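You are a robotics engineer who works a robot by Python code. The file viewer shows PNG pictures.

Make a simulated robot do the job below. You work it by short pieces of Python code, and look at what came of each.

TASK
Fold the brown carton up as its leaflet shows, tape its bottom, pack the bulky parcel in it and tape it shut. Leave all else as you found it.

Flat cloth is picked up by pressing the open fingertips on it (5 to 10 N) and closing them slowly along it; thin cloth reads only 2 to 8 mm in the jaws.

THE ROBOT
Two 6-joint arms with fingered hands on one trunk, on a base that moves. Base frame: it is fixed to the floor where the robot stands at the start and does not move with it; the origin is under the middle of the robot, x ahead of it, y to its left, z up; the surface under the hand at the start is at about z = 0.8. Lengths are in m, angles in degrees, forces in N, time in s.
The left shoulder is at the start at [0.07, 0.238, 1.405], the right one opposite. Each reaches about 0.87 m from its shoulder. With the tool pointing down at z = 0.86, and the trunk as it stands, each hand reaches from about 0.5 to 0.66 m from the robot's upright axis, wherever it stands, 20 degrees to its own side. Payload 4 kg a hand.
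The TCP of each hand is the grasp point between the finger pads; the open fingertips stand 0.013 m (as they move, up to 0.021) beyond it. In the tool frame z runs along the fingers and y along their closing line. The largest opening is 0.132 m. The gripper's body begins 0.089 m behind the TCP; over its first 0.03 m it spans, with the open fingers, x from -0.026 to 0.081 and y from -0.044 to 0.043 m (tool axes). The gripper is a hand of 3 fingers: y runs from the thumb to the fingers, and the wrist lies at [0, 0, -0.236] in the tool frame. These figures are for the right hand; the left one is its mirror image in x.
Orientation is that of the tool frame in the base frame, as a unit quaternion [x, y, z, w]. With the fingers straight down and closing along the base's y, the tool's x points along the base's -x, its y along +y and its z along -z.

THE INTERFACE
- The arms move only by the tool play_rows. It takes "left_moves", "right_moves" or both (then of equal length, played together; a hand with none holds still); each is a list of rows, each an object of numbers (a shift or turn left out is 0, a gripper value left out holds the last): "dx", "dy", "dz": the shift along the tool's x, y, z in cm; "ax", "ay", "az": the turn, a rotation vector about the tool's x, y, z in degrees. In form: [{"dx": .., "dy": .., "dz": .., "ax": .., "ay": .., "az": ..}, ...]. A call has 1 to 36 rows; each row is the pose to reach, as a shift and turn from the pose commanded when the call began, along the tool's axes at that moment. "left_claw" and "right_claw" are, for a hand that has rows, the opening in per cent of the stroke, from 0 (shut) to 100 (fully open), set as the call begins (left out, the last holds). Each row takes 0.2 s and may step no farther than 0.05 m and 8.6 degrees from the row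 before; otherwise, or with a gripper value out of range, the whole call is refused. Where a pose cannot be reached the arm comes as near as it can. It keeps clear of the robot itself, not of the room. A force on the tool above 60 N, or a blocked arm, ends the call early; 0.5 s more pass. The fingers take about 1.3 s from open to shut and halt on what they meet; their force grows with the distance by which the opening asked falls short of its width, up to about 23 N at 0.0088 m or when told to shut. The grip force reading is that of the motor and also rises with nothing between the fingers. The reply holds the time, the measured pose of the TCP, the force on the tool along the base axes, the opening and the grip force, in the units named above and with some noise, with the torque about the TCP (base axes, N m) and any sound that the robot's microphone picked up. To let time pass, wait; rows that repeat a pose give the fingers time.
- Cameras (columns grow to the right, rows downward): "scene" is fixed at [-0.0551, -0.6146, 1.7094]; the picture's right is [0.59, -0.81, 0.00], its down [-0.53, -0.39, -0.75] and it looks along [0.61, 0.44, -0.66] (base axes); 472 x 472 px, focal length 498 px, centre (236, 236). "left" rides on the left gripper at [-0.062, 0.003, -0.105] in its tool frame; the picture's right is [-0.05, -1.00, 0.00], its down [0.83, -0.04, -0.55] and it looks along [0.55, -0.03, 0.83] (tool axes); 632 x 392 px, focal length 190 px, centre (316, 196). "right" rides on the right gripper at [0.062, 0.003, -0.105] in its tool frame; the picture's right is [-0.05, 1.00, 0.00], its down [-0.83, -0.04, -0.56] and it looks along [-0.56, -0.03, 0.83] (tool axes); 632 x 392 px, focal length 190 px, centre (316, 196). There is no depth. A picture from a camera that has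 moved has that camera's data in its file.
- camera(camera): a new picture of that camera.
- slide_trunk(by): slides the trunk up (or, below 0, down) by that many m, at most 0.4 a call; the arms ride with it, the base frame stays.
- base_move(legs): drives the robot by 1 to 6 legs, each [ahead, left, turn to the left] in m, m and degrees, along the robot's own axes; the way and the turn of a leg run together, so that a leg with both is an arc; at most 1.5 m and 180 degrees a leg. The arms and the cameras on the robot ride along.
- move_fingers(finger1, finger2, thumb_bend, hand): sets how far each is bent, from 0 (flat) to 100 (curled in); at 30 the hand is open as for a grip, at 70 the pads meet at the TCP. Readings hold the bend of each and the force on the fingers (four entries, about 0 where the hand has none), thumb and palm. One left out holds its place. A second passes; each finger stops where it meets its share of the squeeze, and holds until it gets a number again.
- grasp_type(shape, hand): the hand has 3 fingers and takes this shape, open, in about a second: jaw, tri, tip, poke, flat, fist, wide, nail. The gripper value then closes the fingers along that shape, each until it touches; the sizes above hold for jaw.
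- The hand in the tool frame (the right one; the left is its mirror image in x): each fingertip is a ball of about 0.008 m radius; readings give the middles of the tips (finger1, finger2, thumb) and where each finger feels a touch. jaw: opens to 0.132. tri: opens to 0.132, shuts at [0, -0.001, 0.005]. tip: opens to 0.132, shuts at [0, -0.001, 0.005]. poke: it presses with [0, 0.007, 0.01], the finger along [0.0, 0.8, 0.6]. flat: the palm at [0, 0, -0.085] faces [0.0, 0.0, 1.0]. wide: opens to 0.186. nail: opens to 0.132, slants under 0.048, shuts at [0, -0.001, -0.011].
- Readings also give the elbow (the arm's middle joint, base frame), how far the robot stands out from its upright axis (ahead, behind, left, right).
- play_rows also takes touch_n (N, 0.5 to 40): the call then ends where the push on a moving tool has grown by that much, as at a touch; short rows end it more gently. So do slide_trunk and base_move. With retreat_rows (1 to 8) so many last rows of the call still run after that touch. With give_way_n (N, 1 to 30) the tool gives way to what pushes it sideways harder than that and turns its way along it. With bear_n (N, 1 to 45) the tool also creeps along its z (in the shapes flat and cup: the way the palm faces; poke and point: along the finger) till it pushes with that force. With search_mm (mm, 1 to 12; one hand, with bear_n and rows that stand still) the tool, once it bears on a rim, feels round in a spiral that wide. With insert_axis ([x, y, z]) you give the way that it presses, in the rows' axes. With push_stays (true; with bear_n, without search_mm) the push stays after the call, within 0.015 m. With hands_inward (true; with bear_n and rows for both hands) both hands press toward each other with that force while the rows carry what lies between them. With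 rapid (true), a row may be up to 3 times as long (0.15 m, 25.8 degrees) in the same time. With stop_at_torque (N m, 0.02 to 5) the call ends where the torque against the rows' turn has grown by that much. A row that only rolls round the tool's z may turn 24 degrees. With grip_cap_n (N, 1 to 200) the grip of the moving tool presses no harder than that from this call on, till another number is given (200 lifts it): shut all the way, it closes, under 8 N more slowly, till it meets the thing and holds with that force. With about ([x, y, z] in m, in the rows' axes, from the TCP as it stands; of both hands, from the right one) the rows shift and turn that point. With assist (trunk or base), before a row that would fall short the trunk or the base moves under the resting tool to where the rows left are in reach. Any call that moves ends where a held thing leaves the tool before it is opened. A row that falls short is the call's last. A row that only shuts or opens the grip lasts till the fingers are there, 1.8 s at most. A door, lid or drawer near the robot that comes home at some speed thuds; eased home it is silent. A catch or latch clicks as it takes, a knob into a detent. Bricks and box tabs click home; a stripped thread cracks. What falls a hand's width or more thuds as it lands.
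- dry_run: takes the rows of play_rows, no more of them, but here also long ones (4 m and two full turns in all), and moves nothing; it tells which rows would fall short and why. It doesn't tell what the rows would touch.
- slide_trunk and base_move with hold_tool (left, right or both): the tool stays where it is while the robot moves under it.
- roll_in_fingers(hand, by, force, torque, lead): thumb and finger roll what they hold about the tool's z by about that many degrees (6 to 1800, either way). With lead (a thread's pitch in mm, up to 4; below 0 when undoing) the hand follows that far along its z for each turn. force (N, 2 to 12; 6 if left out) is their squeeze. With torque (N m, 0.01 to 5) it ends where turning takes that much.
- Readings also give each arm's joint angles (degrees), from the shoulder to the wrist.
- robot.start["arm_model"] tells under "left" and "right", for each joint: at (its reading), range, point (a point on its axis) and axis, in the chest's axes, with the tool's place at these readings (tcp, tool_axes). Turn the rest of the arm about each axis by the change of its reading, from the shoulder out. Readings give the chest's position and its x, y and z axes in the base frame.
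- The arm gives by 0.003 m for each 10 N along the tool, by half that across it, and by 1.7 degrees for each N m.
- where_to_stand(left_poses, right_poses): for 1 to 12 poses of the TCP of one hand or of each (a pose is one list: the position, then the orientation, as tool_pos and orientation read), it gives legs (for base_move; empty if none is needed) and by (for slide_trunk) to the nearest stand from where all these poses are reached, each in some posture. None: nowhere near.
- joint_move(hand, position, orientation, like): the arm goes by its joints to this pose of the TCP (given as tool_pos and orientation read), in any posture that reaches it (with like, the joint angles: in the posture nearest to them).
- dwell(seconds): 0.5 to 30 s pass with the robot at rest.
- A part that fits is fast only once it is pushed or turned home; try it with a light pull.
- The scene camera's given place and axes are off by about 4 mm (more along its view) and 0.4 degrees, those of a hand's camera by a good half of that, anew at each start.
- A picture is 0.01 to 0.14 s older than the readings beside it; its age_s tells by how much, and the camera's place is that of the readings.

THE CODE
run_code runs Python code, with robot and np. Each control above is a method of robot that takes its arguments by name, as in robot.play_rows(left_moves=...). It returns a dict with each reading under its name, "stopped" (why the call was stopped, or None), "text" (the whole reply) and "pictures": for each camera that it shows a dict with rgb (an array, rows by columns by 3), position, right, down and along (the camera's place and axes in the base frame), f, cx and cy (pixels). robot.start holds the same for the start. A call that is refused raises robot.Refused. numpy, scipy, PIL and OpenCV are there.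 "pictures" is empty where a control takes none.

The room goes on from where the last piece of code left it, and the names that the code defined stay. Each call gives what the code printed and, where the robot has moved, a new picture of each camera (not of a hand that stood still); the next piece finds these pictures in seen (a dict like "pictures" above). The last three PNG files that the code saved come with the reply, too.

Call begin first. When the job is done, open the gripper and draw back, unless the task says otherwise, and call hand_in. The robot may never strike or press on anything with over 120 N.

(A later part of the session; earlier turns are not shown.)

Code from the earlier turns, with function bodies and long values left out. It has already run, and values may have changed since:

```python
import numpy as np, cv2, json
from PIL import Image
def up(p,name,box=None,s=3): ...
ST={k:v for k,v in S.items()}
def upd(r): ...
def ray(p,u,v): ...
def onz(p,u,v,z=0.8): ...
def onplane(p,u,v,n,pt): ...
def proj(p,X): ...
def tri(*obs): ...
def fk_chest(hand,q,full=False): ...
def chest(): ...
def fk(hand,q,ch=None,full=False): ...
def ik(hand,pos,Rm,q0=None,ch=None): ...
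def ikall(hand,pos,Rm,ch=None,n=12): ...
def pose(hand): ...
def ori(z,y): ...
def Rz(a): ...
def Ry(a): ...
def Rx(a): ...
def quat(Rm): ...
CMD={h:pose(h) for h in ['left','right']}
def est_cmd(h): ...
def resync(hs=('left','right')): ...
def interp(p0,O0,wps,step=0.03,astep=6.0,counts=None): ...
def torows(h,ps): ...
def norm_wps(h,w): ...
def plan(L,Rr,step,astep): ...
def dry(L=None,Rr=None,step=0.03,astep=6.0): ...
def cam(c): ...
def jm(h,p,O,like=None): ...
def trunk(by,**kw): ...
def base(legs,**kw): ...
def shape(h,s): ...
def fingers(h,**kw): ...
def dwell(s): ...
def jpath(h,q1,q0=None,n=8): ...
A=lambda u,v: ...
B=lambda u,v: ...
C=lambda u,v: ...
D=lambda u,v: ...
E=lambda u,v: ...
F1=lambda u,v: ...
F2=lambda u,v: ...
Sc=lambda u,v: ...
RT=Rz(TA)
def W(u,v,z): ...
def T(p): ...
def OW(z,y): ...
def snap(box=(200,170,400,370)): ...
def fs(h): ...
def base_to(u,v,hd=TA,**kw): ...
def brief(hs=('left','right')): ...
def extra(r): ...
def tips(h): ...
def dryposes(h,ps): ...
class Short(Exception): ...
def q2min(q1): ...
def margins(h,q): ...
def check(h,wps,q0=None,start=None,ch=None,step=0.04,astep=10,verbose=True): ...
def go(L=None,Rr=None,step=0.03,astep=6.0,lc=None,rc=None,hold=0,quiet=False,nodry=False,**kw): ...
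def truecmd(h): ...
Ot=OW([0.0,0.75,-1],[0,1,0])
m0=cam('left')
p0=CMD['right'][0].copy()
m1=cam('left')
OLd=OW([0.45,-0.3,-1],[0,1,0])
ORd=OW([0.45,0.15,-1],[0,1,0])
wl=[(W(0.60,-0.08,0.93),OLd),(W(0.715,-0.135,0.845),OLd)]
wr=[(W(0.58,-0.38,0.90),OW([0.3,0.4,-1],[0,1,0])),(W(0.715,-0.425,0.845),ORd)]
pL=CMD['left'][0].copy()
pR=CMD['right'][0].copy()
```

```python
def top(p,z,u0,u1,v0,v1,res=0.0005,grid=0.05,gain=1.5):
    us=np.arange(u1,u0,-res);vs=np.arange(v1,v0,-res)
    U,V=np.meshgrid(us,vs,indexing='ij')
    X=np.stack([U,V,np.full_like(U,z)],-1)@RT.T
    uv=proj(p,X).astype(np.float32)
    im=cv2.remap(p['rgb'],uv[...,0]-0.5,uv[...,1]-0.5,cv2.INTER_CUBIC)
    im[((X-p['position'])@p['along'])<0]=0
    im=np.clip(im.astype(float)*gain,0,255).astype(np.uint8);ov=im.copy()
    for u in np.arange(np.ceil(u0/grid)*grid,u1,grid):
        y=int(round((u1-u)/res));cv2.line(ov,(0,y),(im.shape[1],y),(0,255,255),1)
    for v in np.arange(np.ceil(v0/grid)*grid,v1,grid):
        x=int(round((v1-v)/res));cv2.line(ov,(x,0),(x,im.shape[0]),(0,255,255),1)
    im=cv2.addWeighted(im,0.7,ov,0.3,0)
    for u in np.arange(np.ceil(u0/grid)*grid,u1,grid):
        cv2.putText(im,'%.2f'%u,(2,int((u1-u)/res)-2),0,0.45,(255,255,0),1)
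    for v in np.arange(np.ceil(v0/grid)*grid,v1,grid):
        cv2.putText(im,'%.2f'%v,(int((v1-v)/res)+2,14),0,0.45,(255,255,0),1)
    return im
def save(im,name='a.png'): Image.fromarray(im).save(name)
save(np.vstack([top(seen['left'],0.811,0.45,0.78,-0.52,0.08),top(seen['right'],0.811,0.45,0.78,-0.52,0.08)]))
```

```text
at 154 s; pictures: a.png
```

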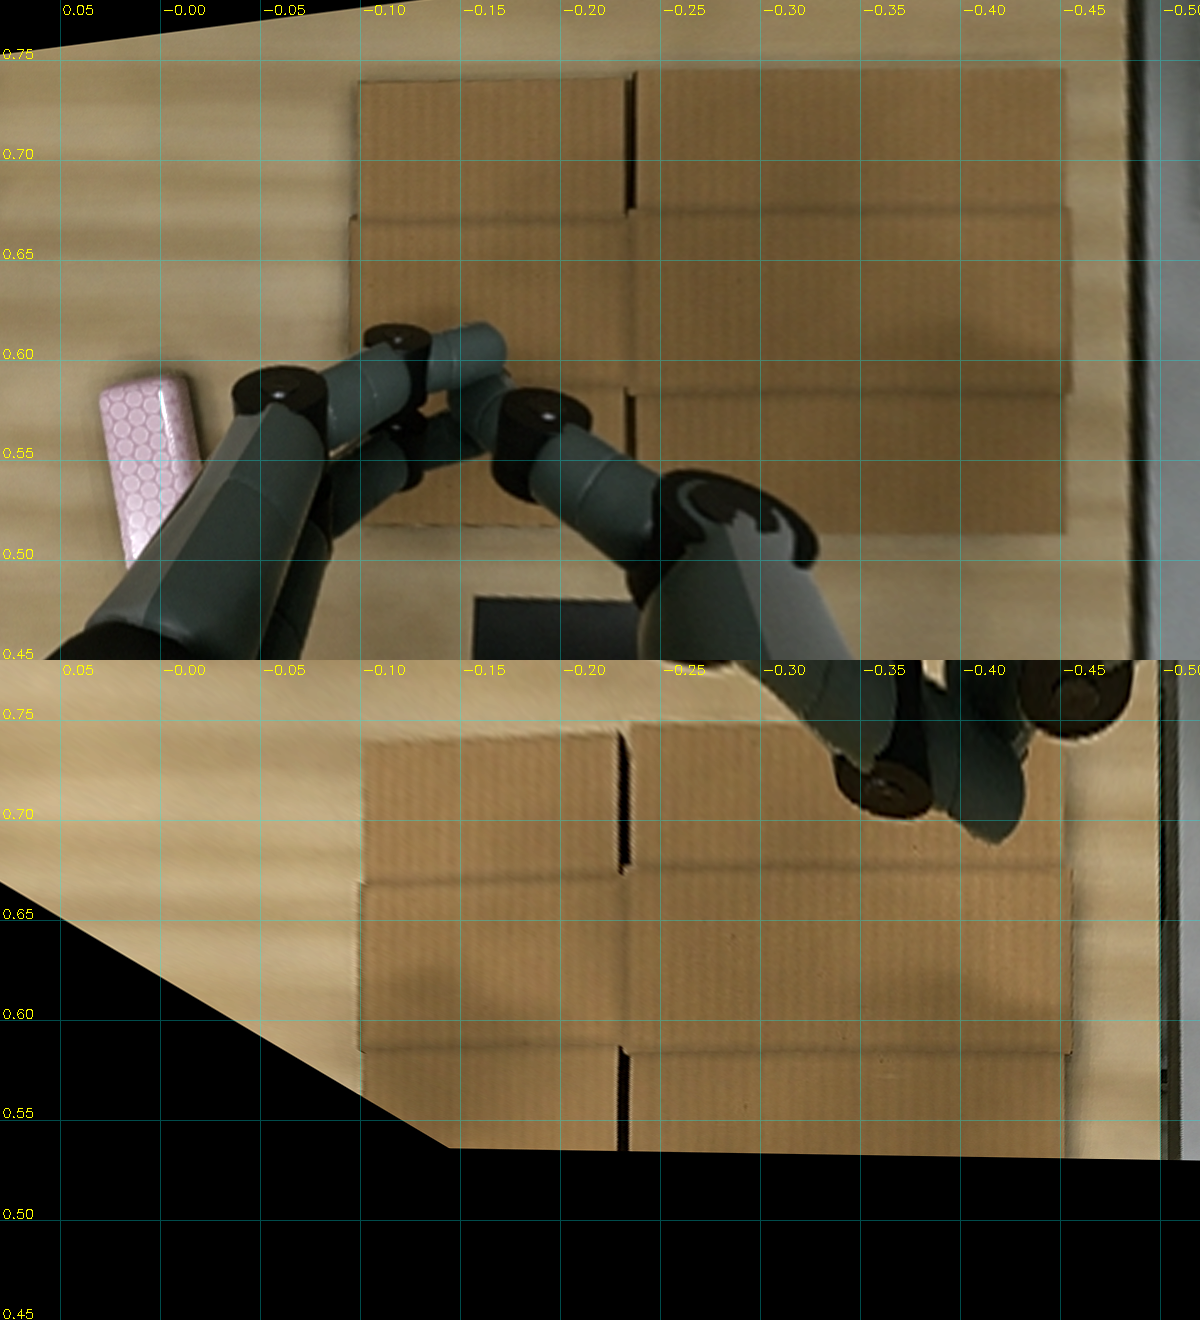

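```python
OLs=OW([0,-0.6,-0.8],[0,1,0]);ORs=OW([0,0.42,-0.9],[0,1,0])
go(Rr=(None,None),rc=100,quiet=True);dwell(1)
fingers('right',finger1=60,finger2=60);fs('right')
def at_tip(h,idx,pT,O):
    t=np.array(ST[h+'_fingertips']);t=t[idx] if isinstance(idx,int) else t[list(idx)].mean(0)
    return (W(*pT)-O@t,O)
wl=[at_tip('left',(0,1,2),(0.63,-0.075,0.87),OLs),at_tip('left',(0,1,2),(0.63,-0.075,0.818),OLs)]
wr=[at_tip('right',2,(0.63,-0.476,0.87),ORs),at_tip('right',2,(0.63,-0.476,0.818),ORs)]
check('left',wl);check('right',wr)
go(L=wl,Rr=wr)
go(L=(CMD['left'][0]+[0,0,-0.02],None),touch_n=2,step=0.003);print(tips('left'))
go(Rr=(CMD['right'][0]+[0,0,-0.02],None),touch_n=2,step=0.003);print(tips('right'))
```

```text
right fingers tips [[0.0115, 0.0332, 0.0093], [-0.0116, 0.0329, 0.0089], [-0.0001, -0.0745, 0.0041]] bend [54.0, 54.0, 32.0] ff [0.1, 0.0, 0.0, 0.0, 0.0, 0.1] gap 0.0943
left end q [ 54.   8.  11.  43. -74.  68.] err 1.15 jump 27 min|q6| 74 {'body': 9, 'elb': -1}
right end q [ 45.   1.  38.  26. -85. -94.] err 0.00 jump 20 min|q6| 85 {'body': 9}
Traceback (most recent call last):
  File "code30", line 11, in <module>
    go(L=wl,Rr=wr)
    ~~^^^^^^^^^^^^
  File "code24", line 22, in go
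    if 'fall short' in t: raise Short('%d rows: '%len(idx)+' | '.join(l for l in t.split('\n') if 'fall short' in l))
                          ^^^^^^^^^^^^^^^^^^^^^^^^^^^^^^^^^^^^^^^^^^^^^^^^^^^^^^^^^^^^^^^^^^^^^^^^^^^^^^^^^^^^^^^^^^^
Short: 8 rows: left hand would fall short: row 8 (row 8: the arm is stretched; short by 0.02 m and 0.0 degrees; the last pose is in reach with the trunk moved by -0.15 m; with assist the robot looks for a place from which the rows are in reach)
at 159 s; pictures: scene, right
```

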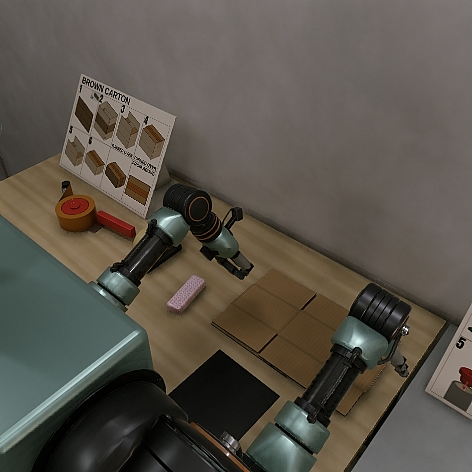

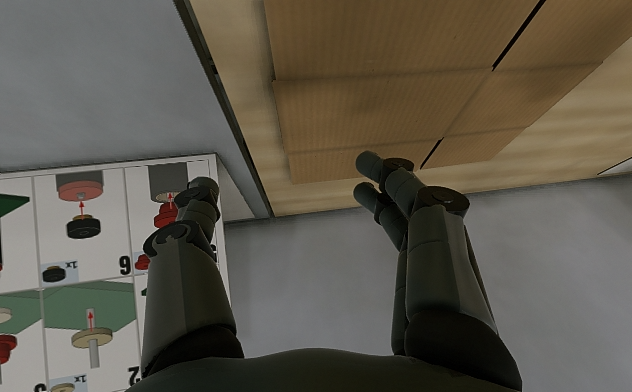

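```python
print([T(onz(seen['scene'],147,333,z)) for z in (1.38,1.42,1.45)])
trunk(-0.09,hold_tool='both')
wl=[at_tip('left',(0,1,2),(0.63,-0.075,0.87),OLs),at_tip('left',(0,1,2),(0.63,-0.075,0.818),OLs)]
wr=[at_tip('right',2,(0.63,-0.476,0.87),ORs),at_tip('right',2,(0.63,-0.476,0.818),ORs)]
check('left',wl);check('right',wr)
go(L=wl,Rr=wr)
go(L=(CMD['left'][0]+[0,0,-0.015],None),touch_n=2,step=0.003);print(tips('left'))
go(Rr=(CMD['right'][0]+[0,0,-0.015],None),touch_n=2,step=0.003);print(tips('right'))
```

```text
[array([ 0.1442, -0.3946,  1.38  ]), array([ 0.1265, -0.4216,  1.42  ]), array([ 0.1132, -0.4419,  1.45  ])]
L T [ 0.5959 -0.1247  0.9274] z [ 0.4  -0.26 -0.88] y [ 0.11  0.97 -0.24] F [ 0.8  0.6 -0.1] M [-0.    0.01 -0.02] gap 0.0 gf 23.6 q [  24   -9  103    7 -103   92]
R T [ 0.5924 -0.4308  0.9288] z [ 0.41  0.13 -0.9 ] y [-0.06  0.99  0.12] F [-0.3  0.3 -0.1] M [0.02 0.04 0.01] gap 0.0861 gf 0.1 q [  24   -7  105    1 -105  -90]
[-0.018, -0.2567, 1.2447]
left end q [ 45.   9.  43.  43. -93.  84.] err 0.00 jump 17 min|q6| 93 {'body': 10, 'q6': 11}
right end q [  44.    2.   57.   27. -100.  -86.] err 0.00 jump 17 min|q6| 99 {'body': 10, 'q6': 6}
L T [ 0.6297 -0.071   0.8185] z [-0.  -0.6 -0.8] y [-0.   0.8 -0.6] F [-0.3 -1.2  0.3] M [0.02 0.01 0.01] gap 0.0 gf 23.1 q [ 44   9  46  43 -94  85]
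R T [ 0.6277 -0.4115  0.8518] z [ 0.    0.42 -0.91] y [0.   0.91 0.42] F [0.9 0.2 0.8] M [-0.01 -0.02 -0.03] gap 0.0856 gf 0.1 q [  43    2   59   27 -101  -86]
  >> stopped in row 4 (left hand): the force on the tool changed by as much as was asked; the commanded pose now lies on the row's line, as far along as the tool got
STOPPED: stopped in row 4 (left hand): the force on the tool changed by as much as was asked; the commanded pose now lies on the row's line, as far along as the tool got
L T [ 0.6281 -0.0712  0.8114] z [-0.  -0.6 -0.8] y [-0.   0.8 -0.6] F [0.5 0.1 0.2] M [ 0.02 -0.01  0.02] gap 0.0 gf 22.6 q [ 44   9  44  43 -93  84]
[[ 0.6402 -0.0729  0.8091]
 [ 0.6162 -0.0743  0.8101]
 [ 0.6281 -0.0749  0.8124]]
  >> stopped in row 5 (right hand): the force on the tool changed by as much as was asked; the commanded pose now lies on the row's line, as far along as the tool got
STOPPED: stopped in row 5 (right hand): the force on the tool changed by as much as was asked; the commanded pose now lies on the row's line, as far along as the tool got
R T [ 0.6274 -0.4114  0.844 ] z [-0.    0.42 -0.91] y [0.   0.91 0.42] F [0.9 0.1 0.4] M [-0.03  0.03 -0.01] gap 0.0858 gf 0.5 q [  42    2   59   26 -100  -86]
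[[ 0.6154 -0.3869  0.8502]
 [ 0.6393 -0.3861  0.8496]
 [ 0.6275 -0.4773  0.809 ]]
at 167 s; pictures: scene, right, left
```

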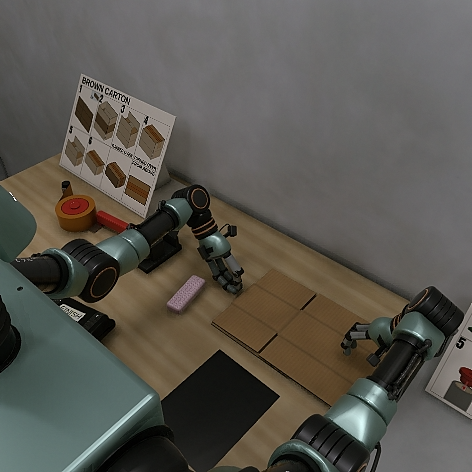

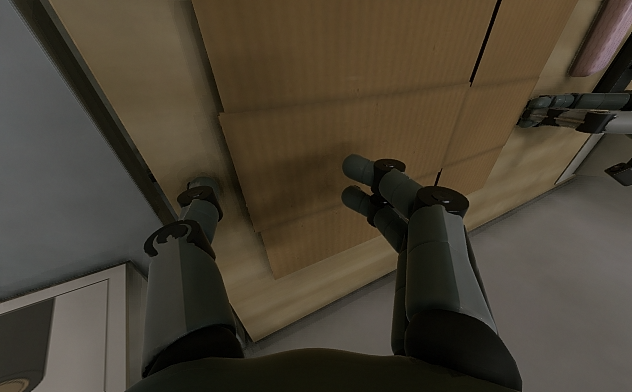

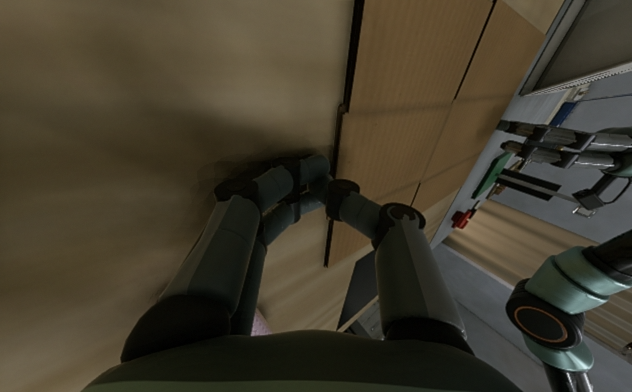

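```python
def rel(h,du=0,dv=0,dz=0,O=None): return (CMD[h][0]+W(du,dv,dz),O)
go(L=rel('left',0,-0.014,0.0003),Rr=rel('right',0,0.008,0.0005),step=0.004)
go(Rr=rel('right',0,0.02,0),step=0.002,touch_n=3);dwell(0.5);brief();print(tips('left'),tips('right'))
```

```text
L T [ 0.629  -0.0859  0.812 ] z [-0.  -0.6 -0.8] y [-0.   0.8 -0.6] F [-0.8  1.7 -0.8] M [0.05 0.01 0.  ] gap 0.0 gf 23.2 q [ 44   8  46  42 -93  86]
R T [ 0.6293 -0.4023  0.8447] z [ 0.    0.42 -0.91] y [0.   0.91 0.42] F [ 0.8 -0.2  0.1] M [-0.04  0.04  0.01] gap 0.0858 gf 0.3 q [  43    1   58   26 -100  -86]
  >> stopped in row 8 (right hand): the force on the tool changed by as much as was asked; the commanded pose now lies on the row's line, as far along as the tool got
STOPPED: stopped in row 8 (right hand): the force on the tool changed by as much as was asked; the commanded pose now lies on the row's line, as far along as the tool got
R T [ 0.628  -0.3917  0.8433] z [-0.    0.42 -0.91] y [0.   0.91 0.42] F [-0.7 -2.1 -0.8] M [-0.08  0.01  0.  ] gap 0.0883 gf 0.9 q [  42   -1   58   24 -100  -85]
L T [ 0.6283 -0.0836  0.8124] z [-0.  -0.6 -0.8] y [-0.   0.8 -0.6] F [0.  1.8 0.8] M [0.   0.   0.02] gap 0.0 gf 23.8 q [ 44   8  46  42 -93  85]
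R T [ 0.628  -0.3919  0.8433] z [-0.    0.42 -0.91] y [0.   0.91 0.42] F [-1.  -1.8  0.3] M [-0.05 -0.03  0.06] gap 0.0884 gf 0.3 q [  42   -1   58   24 -100  -85]
[[ 0.6404 -0.0852  0.8101]
 [ 0.6169 -0.0846  0.8101]
 [ 0.6284 -0.0853  0.8127]] [[ 0.616  -0.3673  0.8494]
 [ 0.6399 -0.3666  0.8488]
 [ 0.628  -0.4609  0.8082]]
at 170 s; pictures: scene, right, left
```

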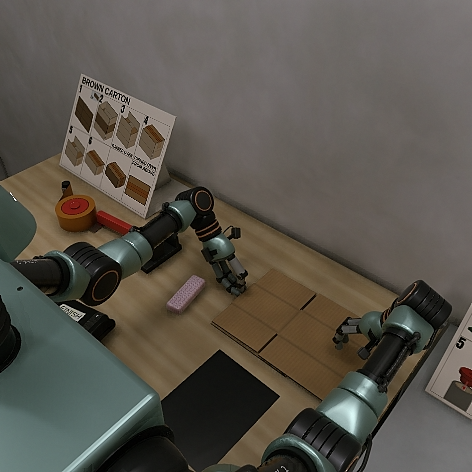

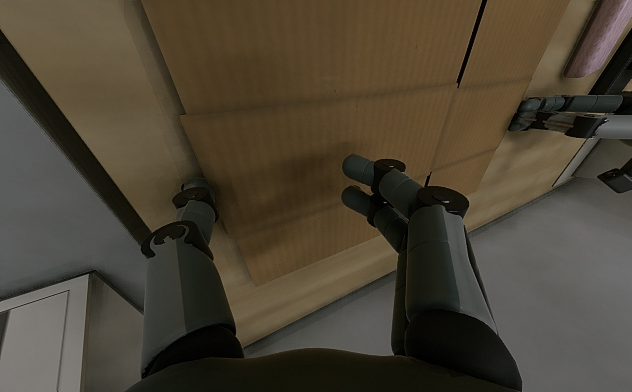

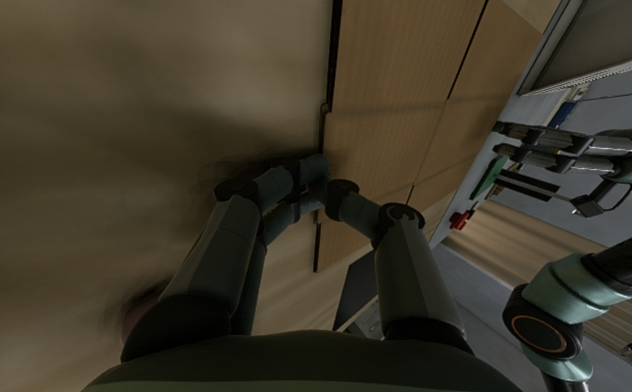

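```python
go(Rr=rel('right',0,0.004,0.001),step=0.002,hold=3)
go(Rr=rel('right',0,0.002,0.010),step=0.002,hold=3)
go(Rr=rel('right',0,0.003,0.012),step=0.002,hold=3)
print(tips('left'),tips('right'))
up(cam('scene'),'a.png',box=(170,220,440,440),s=4)
```

```text
R T [ 0.6289 -0.3891  0.8448] z [-0.    0.41 -0.91] y [0.   0.91 0.41] F [-0.4 -4.5 -1.5] M [-0.1   0.    0.01] gap 0.0895 gf 1.8 q [  43   -1   58   24 -100  -85]
R T [ 0.6281 -0.3864  0.8559] z [-0.    0.41 -0.91] y [0.   0.91 0.41] F [ 0.2 -3.6  0. ] M [-0.11 -0.01 -0.01] gap 0.0902 gf 2.1 q [  43   -1   60   24 -102  -84]
R T [ 0.6283 -0.3839  0.8672] z [-0.    0.41 -0.91] y [0.   0.91 0.41] F [-0.  -4.5 -0.6] M [-0.13 -0.07  0.  ] gap 0.091 gf 2.2 q [  43   -2   62   24 -103  -83]
[[ 0.6406 -0.0837  0.8098]
 [ 0.6171 -0.0831  0.8098]
 [ 0.6286 -0.0838  0.8124]] [[ 0.6163 -0.3593  0.8731]
 [ 0.6402 -0.3586  0.8725]
 [ 0.6284 -0.4577  0.8331]]
at 176 s; pictures: scene, right, a.png
```

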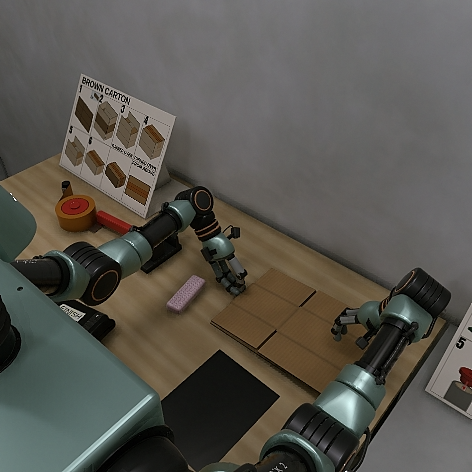

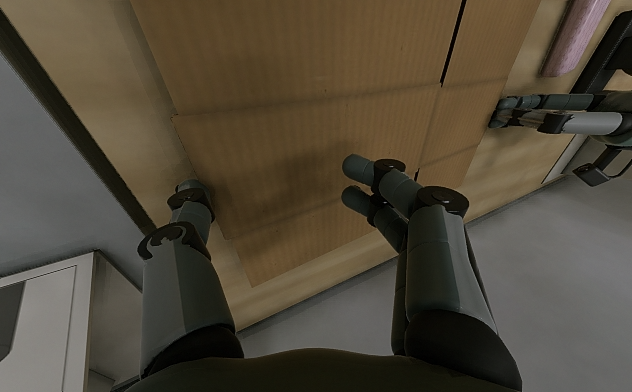

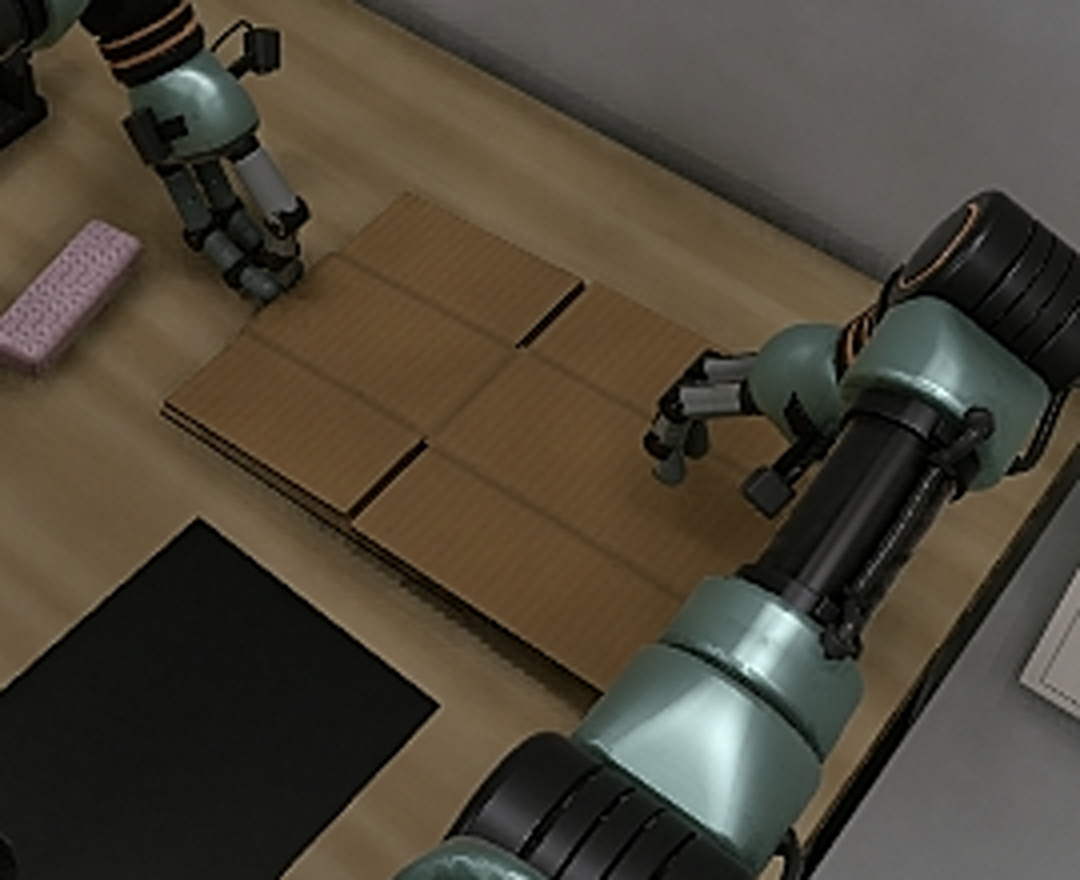

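```python
def Fh(h): return T(ST[h+'_contact_force'])
for k in range(5):
    go(Rr=rel('right',0,0.003,0.002),step=0.0015,hold=3,quiet=True)
    print(Fh('left').round(1),Fh('right').round(1),tips('left')[0],tips('right')[2],ST['right_finger forces'])
    if abs(Fh('right')[1])>11:break
up(cam('scene'),'a.png',box=(170,220,440,440),s=4)
```

```text
[ 0.9  5.4 -0.1] [-0.1 -6.  -0.2] [ 0.6409 -0.0836  0.8086] [ 0.6281 -0.4568  0.8346] [0.0, 0.1, 0.1, 0.1, 5.6, 0.0]
[0.  6.8 1.9] [ 0.6 -6.6  0.4] [ 0.6415 -0.0835  0.8073] [ 0.6277 -0.4562  0.837 ] [0.0, 0.1, 0.0, 0.0, 6.8, 0.0]
[0.3 1.  0.4] [ 0.6  0.6 -0.9] [ 0.6425 -0.0854  0.8083] [ 0.6291 -0.4385  0.8396] [0.1, 0.1, 0.0, 0.1, 0.0, 0.0]
[ 0.6 -0.8 -0.2] [-0.2  0.3  0.4] [ 0.642  -0.0859  0.8092] [ 0.6285 -0.4362  0.8408] [0.0, 0.0, 0.0, 0.0, 0.0, 0.0]
[ 0.9 -0.2  0.3] [-0.2 -0.1 -0.2] [ 0.642  -0.0859  0.8092] [ 0.628  -0.4339  0.8411] [0.0, 0.1, 0.0, 0.0, 0.0, 0.0]
at 184 s; pictures: scene, right, a.png
```

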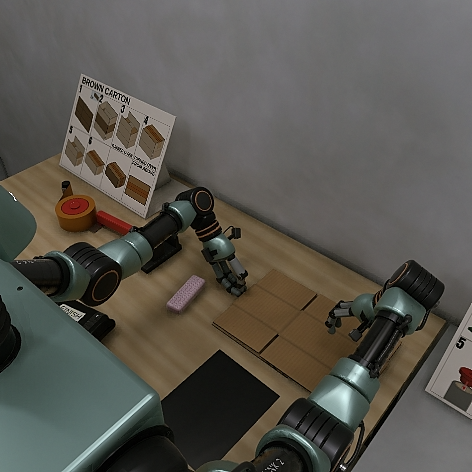

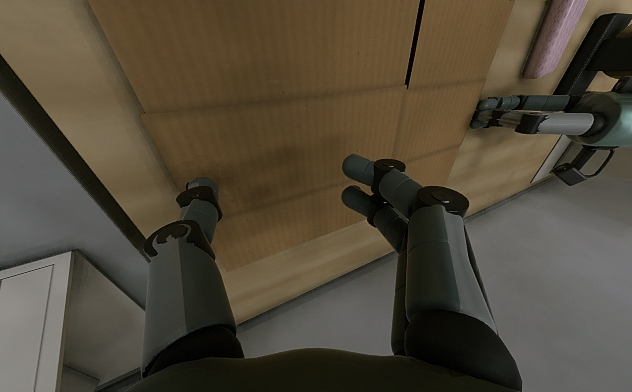

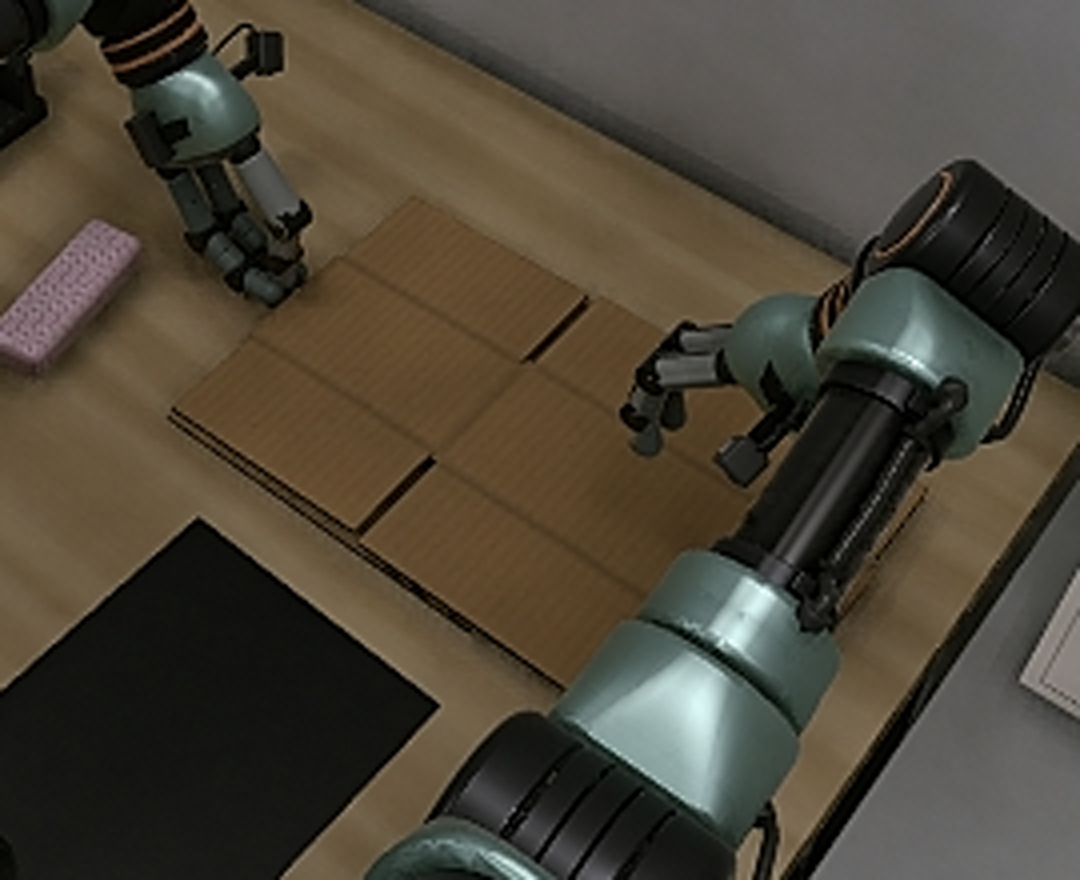

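```python
go(Rr=[rel('right',0,0,0.04),(W(0.56,-0.47,0.96),OW([0.45,-0.25,-0.9],[0,1,0]))],rc=100)
n1=cam('right')
go(Rr=(W(0.50,-0.52,0.98),OW([0.5,-0.35,-0.8],[0.4,1,0])))
n2=cam('right')
up(n1,'a.png',s=2);up(n2,'b.png',s=2)
```

```text
Traceback (most recent call last):
  File "code35", line 2, in <module>
    go(Rr=[rel('right',0,0,0.04),(W(0.56,-0.47,0.96),OW([0.45,-0.25,-0.9],[0,1,0]))],rc=100)
    ~~^^^^^^^^^^^^^^^^^^^^^^^^^^^^^^^^^^^^^^^^^^^^^^^^^^^^^^^^^^^^^^^^^^^^^^^^^^^^^^^^^^^^^^
  File "code24", line 22, in go
    if 'fall short' in t: raise Short('%d rows: '%len(idx)+' | '.join(l for l in t.split('\n') if 'fall short' in l))
                          ^^^^^^^^^^^^^^^^^^^^^^^^^^^^^^^^^^^^^^^^^^^^^^^^^^^^^^^^^^^^^^^^^^^^^^^^^^^^^^^^^^^^^^^^^^^
Short: 10 rows: right hand would fall short: row 8, 9, 10 (row 8: the arm would meet the robot's body; short by 0.009 m and 3.0 degrees; no clear posture reaches the last pose from here; it does with the base 0.071 m ahead and 0.071 to the left; it does with the tool turned by [13.0, -1.0, 7.0] degrees about the base axes; with assist the robot looks for a place from which the rows are in reach)
at 184 s; pictures: scene
```

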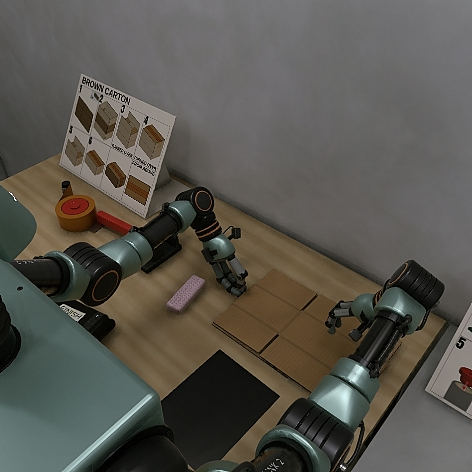

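```python
go(Rr=[rel('right',0,0,0.04),(W(0.57,-0.46,0.93),OW([0.45,0.0,-0.9],[0,1,0])),(W(0.56,-0.46,0.96),OW([0.5,0.0,-0.86],[1,0,0]))],rc=100,astep=8)
n1=cam('right');n2=cam('left')
up(n1,'a.png',s=2);up(n2,'b.png',box=(400,60,632,330),s=4)
```

```text
R T [ 0.5608 -0.4603  0.961 ] z [ 0.5   0.   -0.86] y [0.86 0.03 0.5 ] F [-0.3  0.5  0.1] M [-0.01  0.02  0.  ] gap 0.1311 gf 0.0 q [  19  -10  118  -10 -106   -6]
at 188 s; pictures: scene, right, a.png, b.png
```

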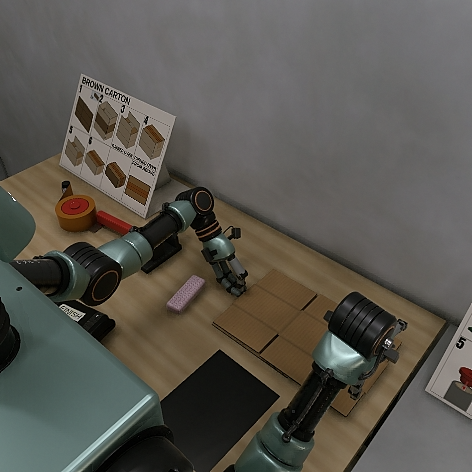

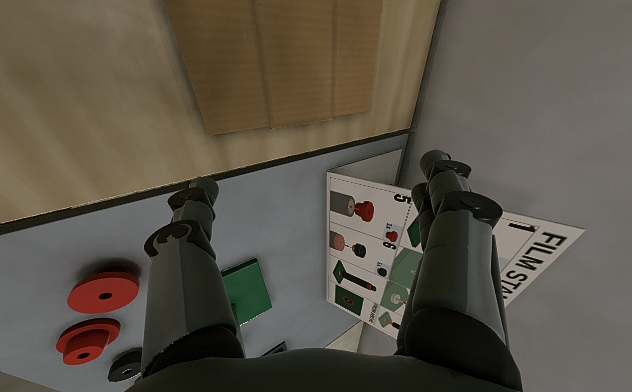

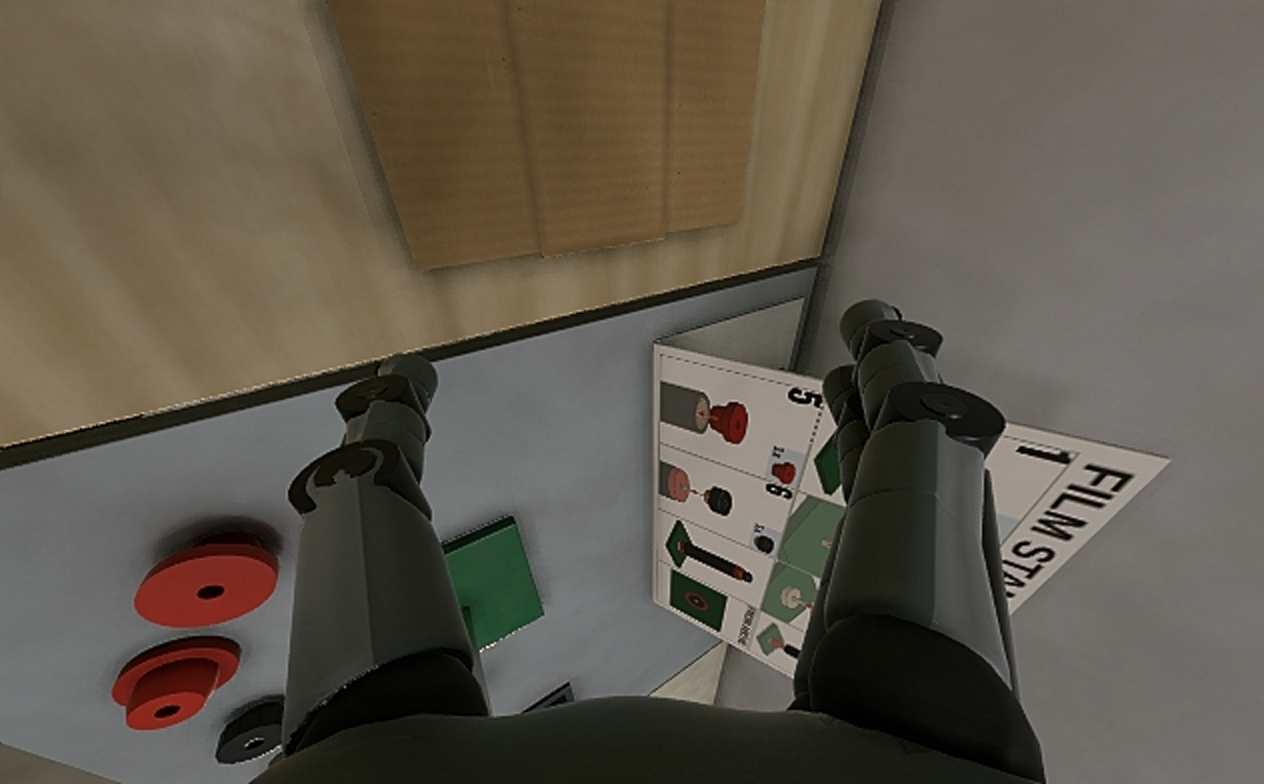

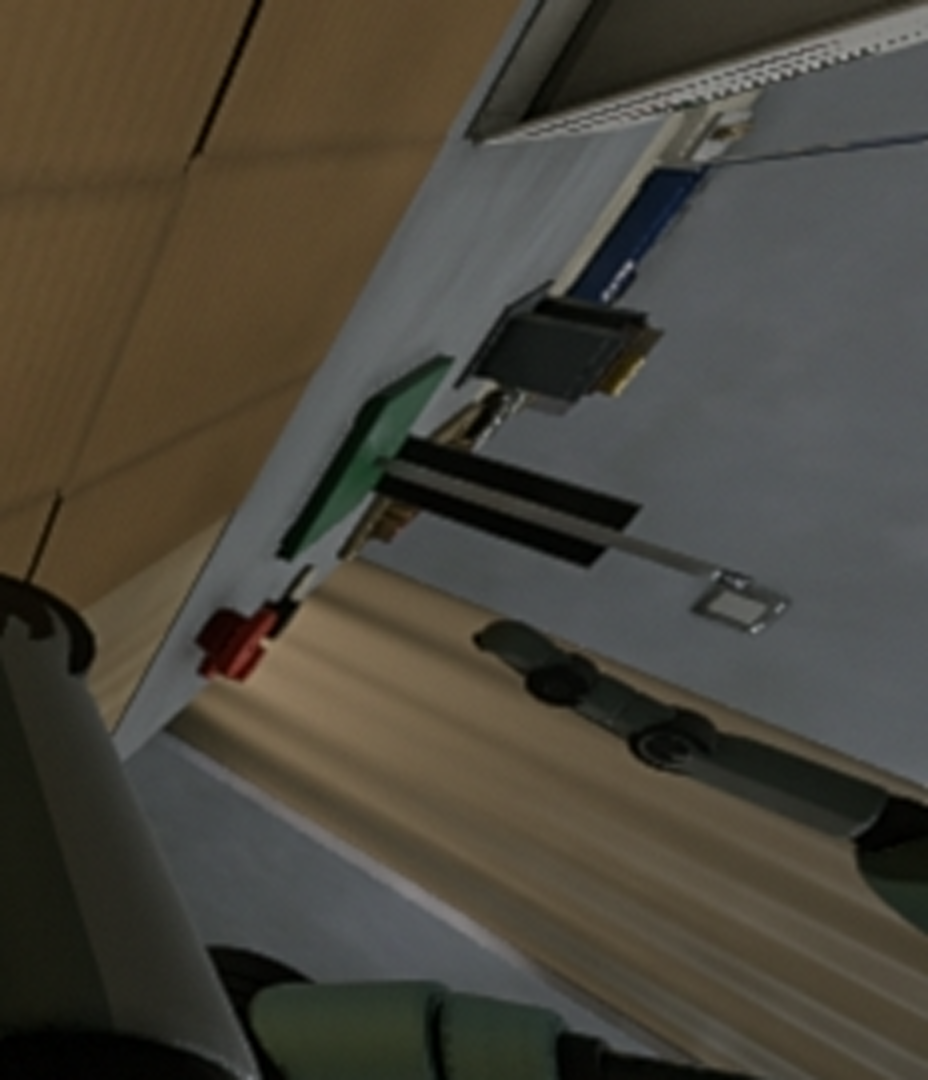

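```python
rb=onz(n1,467/2,612/2,0.812);print('rod base',T(rb),T(onz(n2,400+378/4,60+462/4,0.812)))
print('rod top',T(onplane(n2,400+745/4,60+582/4,W(0,1,0),rb)))
print('leaflet corner',T(onz(n1,655/2,343/2,0.812)),'green',T(onz(n1,513/2,520/2,0.812)),T(onz(n1,543/2,614/2,0.812)))
print('leaflet top',T(onplane(n1,1170/2,461/2,W(0,1,0),W(0,-0.527,0))))
print('carton C corners',T(onz(n1,424/2,269/2,0.81)),T(onz(n1,541/2,258/2,0.81)),T(onz(n1,663/2,239/2,0.81)))
```

```text
rod base [ 0.4612 -0.7647  0.812 ] [ 0.4451 -0.798   0.812 ]
rod top [ 0.457  -0.7647  0.9966]
leaflet corner [ 0.6699 -0.5411  0.812 ] green [ 0.5233 -0.6725  0.812 ] [ 0.5245 -0.835   0.812 ]
leaflet top [ 0.7847 -0.527   1.0658]
carton C corners [ 0.5174 -0.4554  0.81  ] [ 0.5843 -0.4593  0.81  ] [ 0.6774 -0.4596  0.81  ]
at 188 s; pictures: none, as the robot has not moved
```

```python
camR=dict(position=np.array([0.062,0.003,-0.105]),right=np.array([-0.05,1.0,0]),down=np.array([-0.83,-0.04,-0.56]),along=np.array([-0.56,-0.03,0.83]),f=189.6,cx=316,cy=196)
def tl(u,v,x): return onplane(camR,u,v,[1,0,0],[x,0,0])
print('closed thumb PIP',tl(230,219,0.011),'DIP',tl(289,189,0.009),' f1 PIP',tl(400,193,0.023),'DIP',tl(349,166,0.021),'tip',tl(318,171,0.012))
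print('open thumb PIP',tl(176,232,0.011),'DIP',tl(187,195,0.009),' f1 PIP',tl(477,202,0.023),'DIP',tl(453,166,0.021),'tip',tl(433,163,0.012))
```

```text
closed thumb PIP [ 0.011  -0.036  -0.0441] DIP [ 0.009  -0.0143 -0.0187]  f1 PIP [ 0.023   0.0314 -0.0475] DIP [ 0.021   0.0171 -0.0189] tip [ 0.012   0.0014 -0.0048]
open thumb PIP [ 0.011  -0.0551 -0.0508] DIP [ 0.009  -0.0692 -0.0204]  f1 PIP [ 0.023   0.0537 -0.0546] DIP [ 0.021   0.0647 -0.024 ] tip [ 0.012   0.0695 -0.0011]
at 188 s; pictures: none, as the robot has not moved
```

```python
def OR_t(a): return OW([0,np.sin(np.radians(a)),-np.cos(np.radians(a))],[0,1,0.001])
go(Rr=[(W(0.57,-0.46,0.93),OW([0.45,0.0,-0.9],[0,1,0])),(W(0.62,-0.46,0.87),OR_t(40))],rc=9,astep=8);dwell(1);fs('right')
go(Rr=at_tip('right',2,(0.63,-0.478,0.818),OR_t(43)))
go(Rr=(CMD['right'][0]+[0,0,-0.015],None),touch_n=2,step=0.003);print(tips('right'))
go(L=rel('left',0,0,0.0005),Rr=rel('right',0,0.004,0.0005))
go(Rr=rel('right',0,0.025,0),step=0.002,touch_n=4);dwell(0.5);brief();print(tips('left'),tips('right'))
```

```text
R T [ 0.6193 -0.4604  0.8702] z [-0.01  0.64 -0.77] y [-0.02  0.77  0.64] F [ 0.7  0.5 -0.2] M [ 0.04 -0.02 -0.01] gap 0.0113 gf 0.0 q [  43   13   55   50 -102  -92]
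right jaw tips [[0.0117, 0.0142, 0.0061], [-0.0121, 0.0144, 0.0048], [0.0002, -0.0146, 0.0037]] bend [66.0, 66.0, 66.0] ff [0.1, 0.0, 0.0, 0.0, 0.1, 0.0] gap 0.0113
R T [ 0.6321 -0.4702  0.832 ] z [-0.02  0.67 -0.74] y [-0.02  0.74  0.68] F [-0.7 -1.   0.3] M [ 0.01 -0.02 -0.01] gap 0.0113 gf 0.0 q [  49   13   36   50  -95 -102]
  >> stopped in row 5 (right hand): the force on the tool changed by as much as was asked; the commanded pose now lies on the row's line, as far along as the tool got
STOPPED: stopped in row 5 (right hand): the force on the tool changed by as much as was asked; the commanded pose now lies on the row's line, as far along as the tool got
R T [ 0.6317 -0.4705  0.822 ] z [-0.01  0.67 -0.74] y [-0.02  0.74  0.67] F [0.3 0.8 1.7] M [-0.02 -0.    0.  ] gap 0.011 gf 0.0 q [  50   13   33   50  -93 -104]
[[ 0.6197 -0.4562  0.827 ]
 [ 0.6435 -0.4564  0.8282]
 [ 0.6318 -0.4788  0.8094]]
L T [ 0.6297 -0.0844  0.8125] z [-0.  -0.6 -0.8] y [-0.   0.8 -0.6] F [-0.6 -0.5 -0.8] M [-0.02 -0.01 -0.01] gap 0.0 gf 23.0 q [ 43   8  46  42 -93  86]
R T [ 0.6323 -0.4664  0.8233] z [-0.01  0.67 -0.74] y [-0.02  0.74  0.67] F [-0.5  1.2  0.4] M [0.   0.   0.01] gap 0.0104 gf 0.0 q [  50   12   33   50  -93 -104]
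  >> stopped in row 10 (right hand): the force on the tool changed by as much as was asked; the commanded pose now lies on the row's line, as far along as the tool got
STOPPED: stopped in row 10 (right hand): the force on the tool changed by as much as was asked; the commanded pose now lies on the row's line, as far along as the tool got
R T [ 0.6312 -0.4513  0.8217] z [-0.01  0.67 -0.74] y [-0.02  0.74  0.67] F [ 0.2 -1.6  2.3] M [-0.    0.02 -0.02] gap 0.0114 gf 0.1 q [  48   11   36   49  -93 -102]
L T [ 0.6289 -0.0837  0.8132] z [-0.  -0.6 -0.8] y [-0.   0.8 -0.6] F [0.  0.7 0.6] M [ 0.01 -0.03  0.  ] gap 0.0 gf 12.7 q [ 44   8  46  42 -93  86]
R T [ 0.6312 -0.4514  0.8216] z [-0.01  0.67 -0.74] y [-0.02  0.74  0.67] F [ 0.2 -1.   2.9] M [-0.01 -0.03  0.01] gap 0.0114 gf 0.0 q [  48   11   36   49  -93 -102]
[[ 0.6409 -0.0849  0.809 ]
 [ 0.6163 -0.0851  0.8092]
 [ 0.6287 -0.0854  0.8137]] [[ 0.6192 -0.4371  0.8266]
 [ 0.643  -0.4372  0.8278]
 [ 0.6313 -0.4597  0.809 ]]
at 200 s; pictures: scene, right
```

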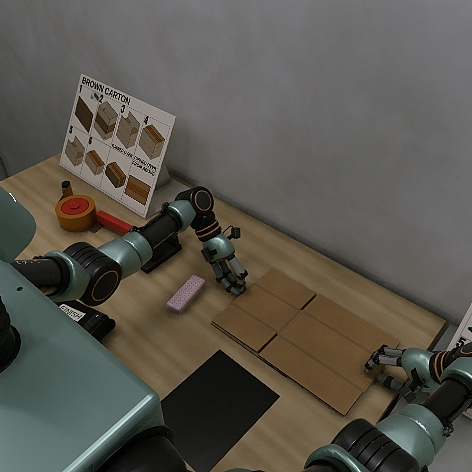

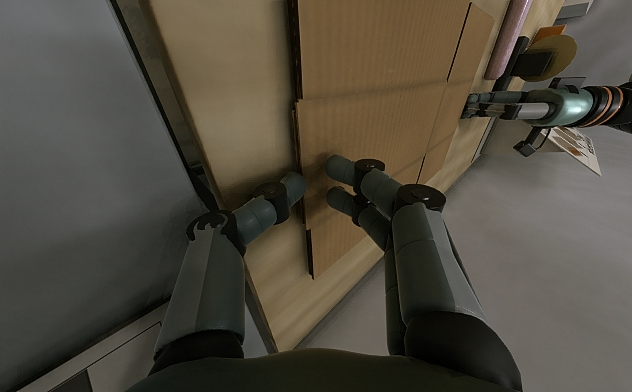

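```python
def rep(): print('FL',Fh('left').round(1),'FR',Fh('right').round(1),'Ltip',tips('left')[:2].mean(0),'Rth',tips('right')[2],'Rf',tips('right')[:2].mean(0),'ff',np.array(ST['right_finger forces'])[[0,1,4,5]])
go(Rr=rel('right',0,0.002,0.0015),step=0.001,hold=3,quiet=True);rep()
for k in range(3):
    if abs(Fh('right')[1])<3.5: go(Rr=rel('right',0,0.001,0.0003),step=0.001,hold=3,quiet=True);rep()
for k in range(3):
    go(Rr=rel('right',0,0.0005+0.0005*k,0.01),step=0.002,hold=3,quiet=True);rep()
up(cam('right'),'a.png',box=(200,100,440,280),s=4)
```

```text
FL [0.5 2.3 0.6] FR [-0.1 -3.6  2.2] Ltip [ 0.629  -0.0849  0.8086] Rth [ 0.6312 -0.4605  0.8077] Rf [ 0.6307 -0.4376  0.8278] ff [0.  0.  4.7 0. ]
FL [-0.2  2.7  0.8] FR [-0.6 -3.6  0.4] Ltip [ 0.6292 -0.0847  0.808 ] Rth [ 0.6316 -0.4577  0.8199] Rf [ 0.6317 -0.4355  0.8387] ff [0.  0.1 3.4 0. ]
FL [0.  5.2 0.7] FR [-0.  -5.3 -0.4] Ltip [ 0.6287 -0.0845  0.8071] Rth [ 0.6306 -0.4581  0.8295] Rf [ 0.6307 -0.4359  0.8483] ff [0.  0.  4.1 0. ]
FL [-1.   4.   1.9] FR [-0.3 -4.1 -0.8] Ltip [ 0.6287 -0.0844  0.8072] Rth [ 0.6313 -0.4562  0.8395] Rf [ 0.6315 -0.434   0.8583] ff [0.1 0.  3.6 0. ]
at 208 s; pictures: scene, right, a.png
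```

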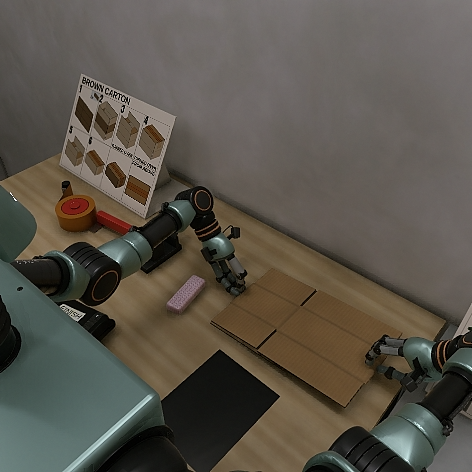

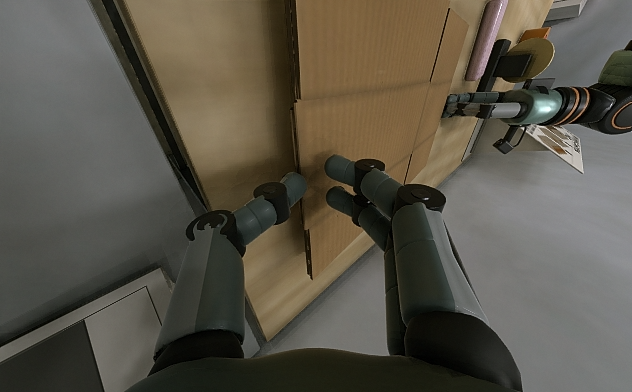

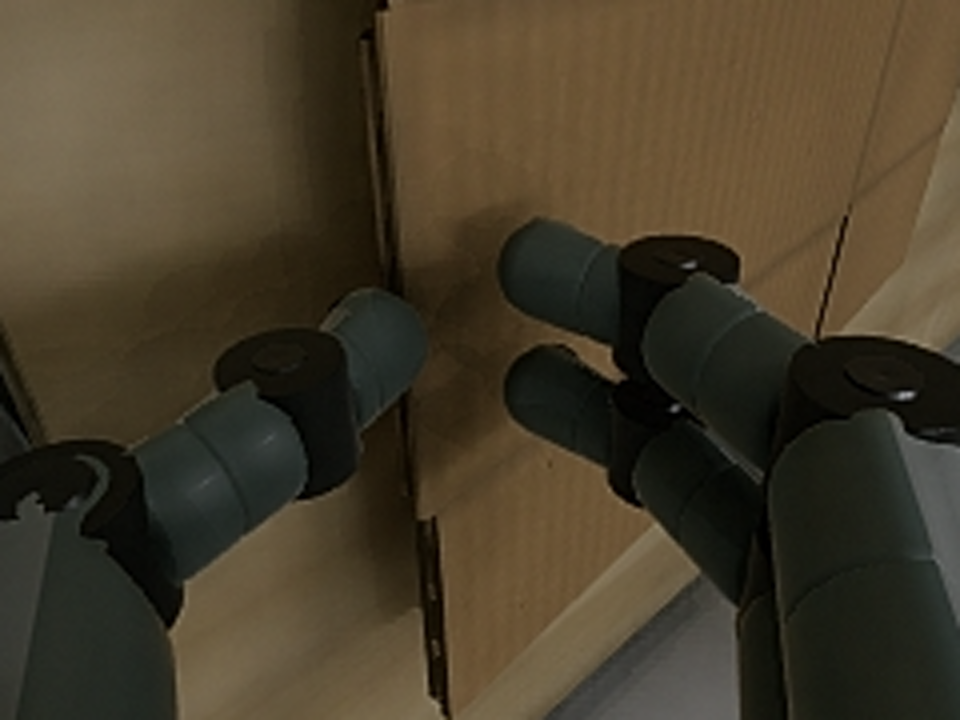

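```python
def about(h,pt_tool,Onew,d=(0,0,0)):
    p,O=CMD[h];pt=np.array(pt_tool);return (p+O@pt-Onew@pt+W(*d),Onew)
th=np.array(ST['right_fingertips'][2])
go(Rr=about('right',th,OR_t(55)),astep=2,hold=3,quiet=True);rep()
for k in range(8):
    go(Rr=rel('right',0,0.0015,0.001),step=0.001,hold=3,quiet=True);rep()
    f=abs(Fh('right')[1])
    if f>14 or f<1.5:break
up(cam('right'),'a.png',box=(200,100,440,280),s=4)
up(cam('scene'),'b.png',box=(170,220,440,440),s=4)
```

```text
FL [0.4 4.1 0.9] FR [-0.3 -2.7 -0.2] Ltip [ 0.629  -0.0853  0.8075] Rth [ 0.6311 -0.4573  0.8403] Rf [ 0.632  -0.4398  0.8636] ff [0.  0.1 3.2 0.1]
FL [0.1 3.4 1.6] FR [-1.2 -3.3 -0.1] Ltip [ 0.6291 -0.0852  0.8077] Rth [ 0.6335 -0.4565  0.8396] Rf [ 0.6335 -0.438   0.8629] ff [0.  0.1 3.5 0.1]
FL [0.5 6.3 1.8] FR [ 0.  -6.2  0.2] Ltip [ 0.6291 -0.0853  0.8071] Rth [ 0.6308 -0.4549  0.8411] Rf [ 0.6313 -0.4376  0.8651] ff [0.1 0.1 6.4 0.1]
FL [0.4 6.2 1.3] FR [ 0.8 -6.1  1.6] Ltip [ 0.6291 -0.0853  0.8071] Rth [ 0.6312 -0.4556  0.8424] Rf [ 0.6314 -0.4374  0.8652] ff [0.1 0.  6.1 0. ]
FL [-0.1  7.1  0.9] FR [-0.1 -8.4  1.1] Ltip [ 0.6291 -0.0851  0.8071] Rth [ 0.6324 -0.4553  0.8424] Rf [ 0.6327 -0.4371  0.8651] ff [0.1 0.  8.1 0. ]
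FL [1.1 8.6 2.4] FR [ 0.8 -7.1  0.5] Ltip [ 0.6291 -0.0849  0.8071] Rth [ 0.6321 -0.4527  0.8449] Rf [ 0.6324 -0.4345  0.8677] ff [0.1 0.  7.6 0.1]
FL [0.1 7.1 1.9] FR [ 0.6 -7.  -0.1] Ltip [ 0.6291 -0.0849  0.8071] Rth [ 0.6316 -0.452   0.8466] Rf [ 0.6319 -0.4339  0.8694] ff [0. 0. 7. 0.]
FL [-0.3  7.7  1.8] FR [ 0.8 -8.3  1.1] Ltip [ 0.6291 -0.0849  0.8071] Rth [ 0.6319 -0.4512  0.8472] Rf [ 0.6321 -0.4331  0.87  ] ff [0.1 0.1 8.7 0. ]
FL [-0.3  8.5  1.8] FR [  0.  -10.5   2.5] Ltip [ 0.6288 -0.0828  0.8081] Rth [ 0.6323 -0.4494  0.8475] Rf [ 0.6326 -0.4312  0.8702] ff [ 0.1  0.1 11.   0. ]
at 220 s; pictures: scene, right, a.png, b.png
```

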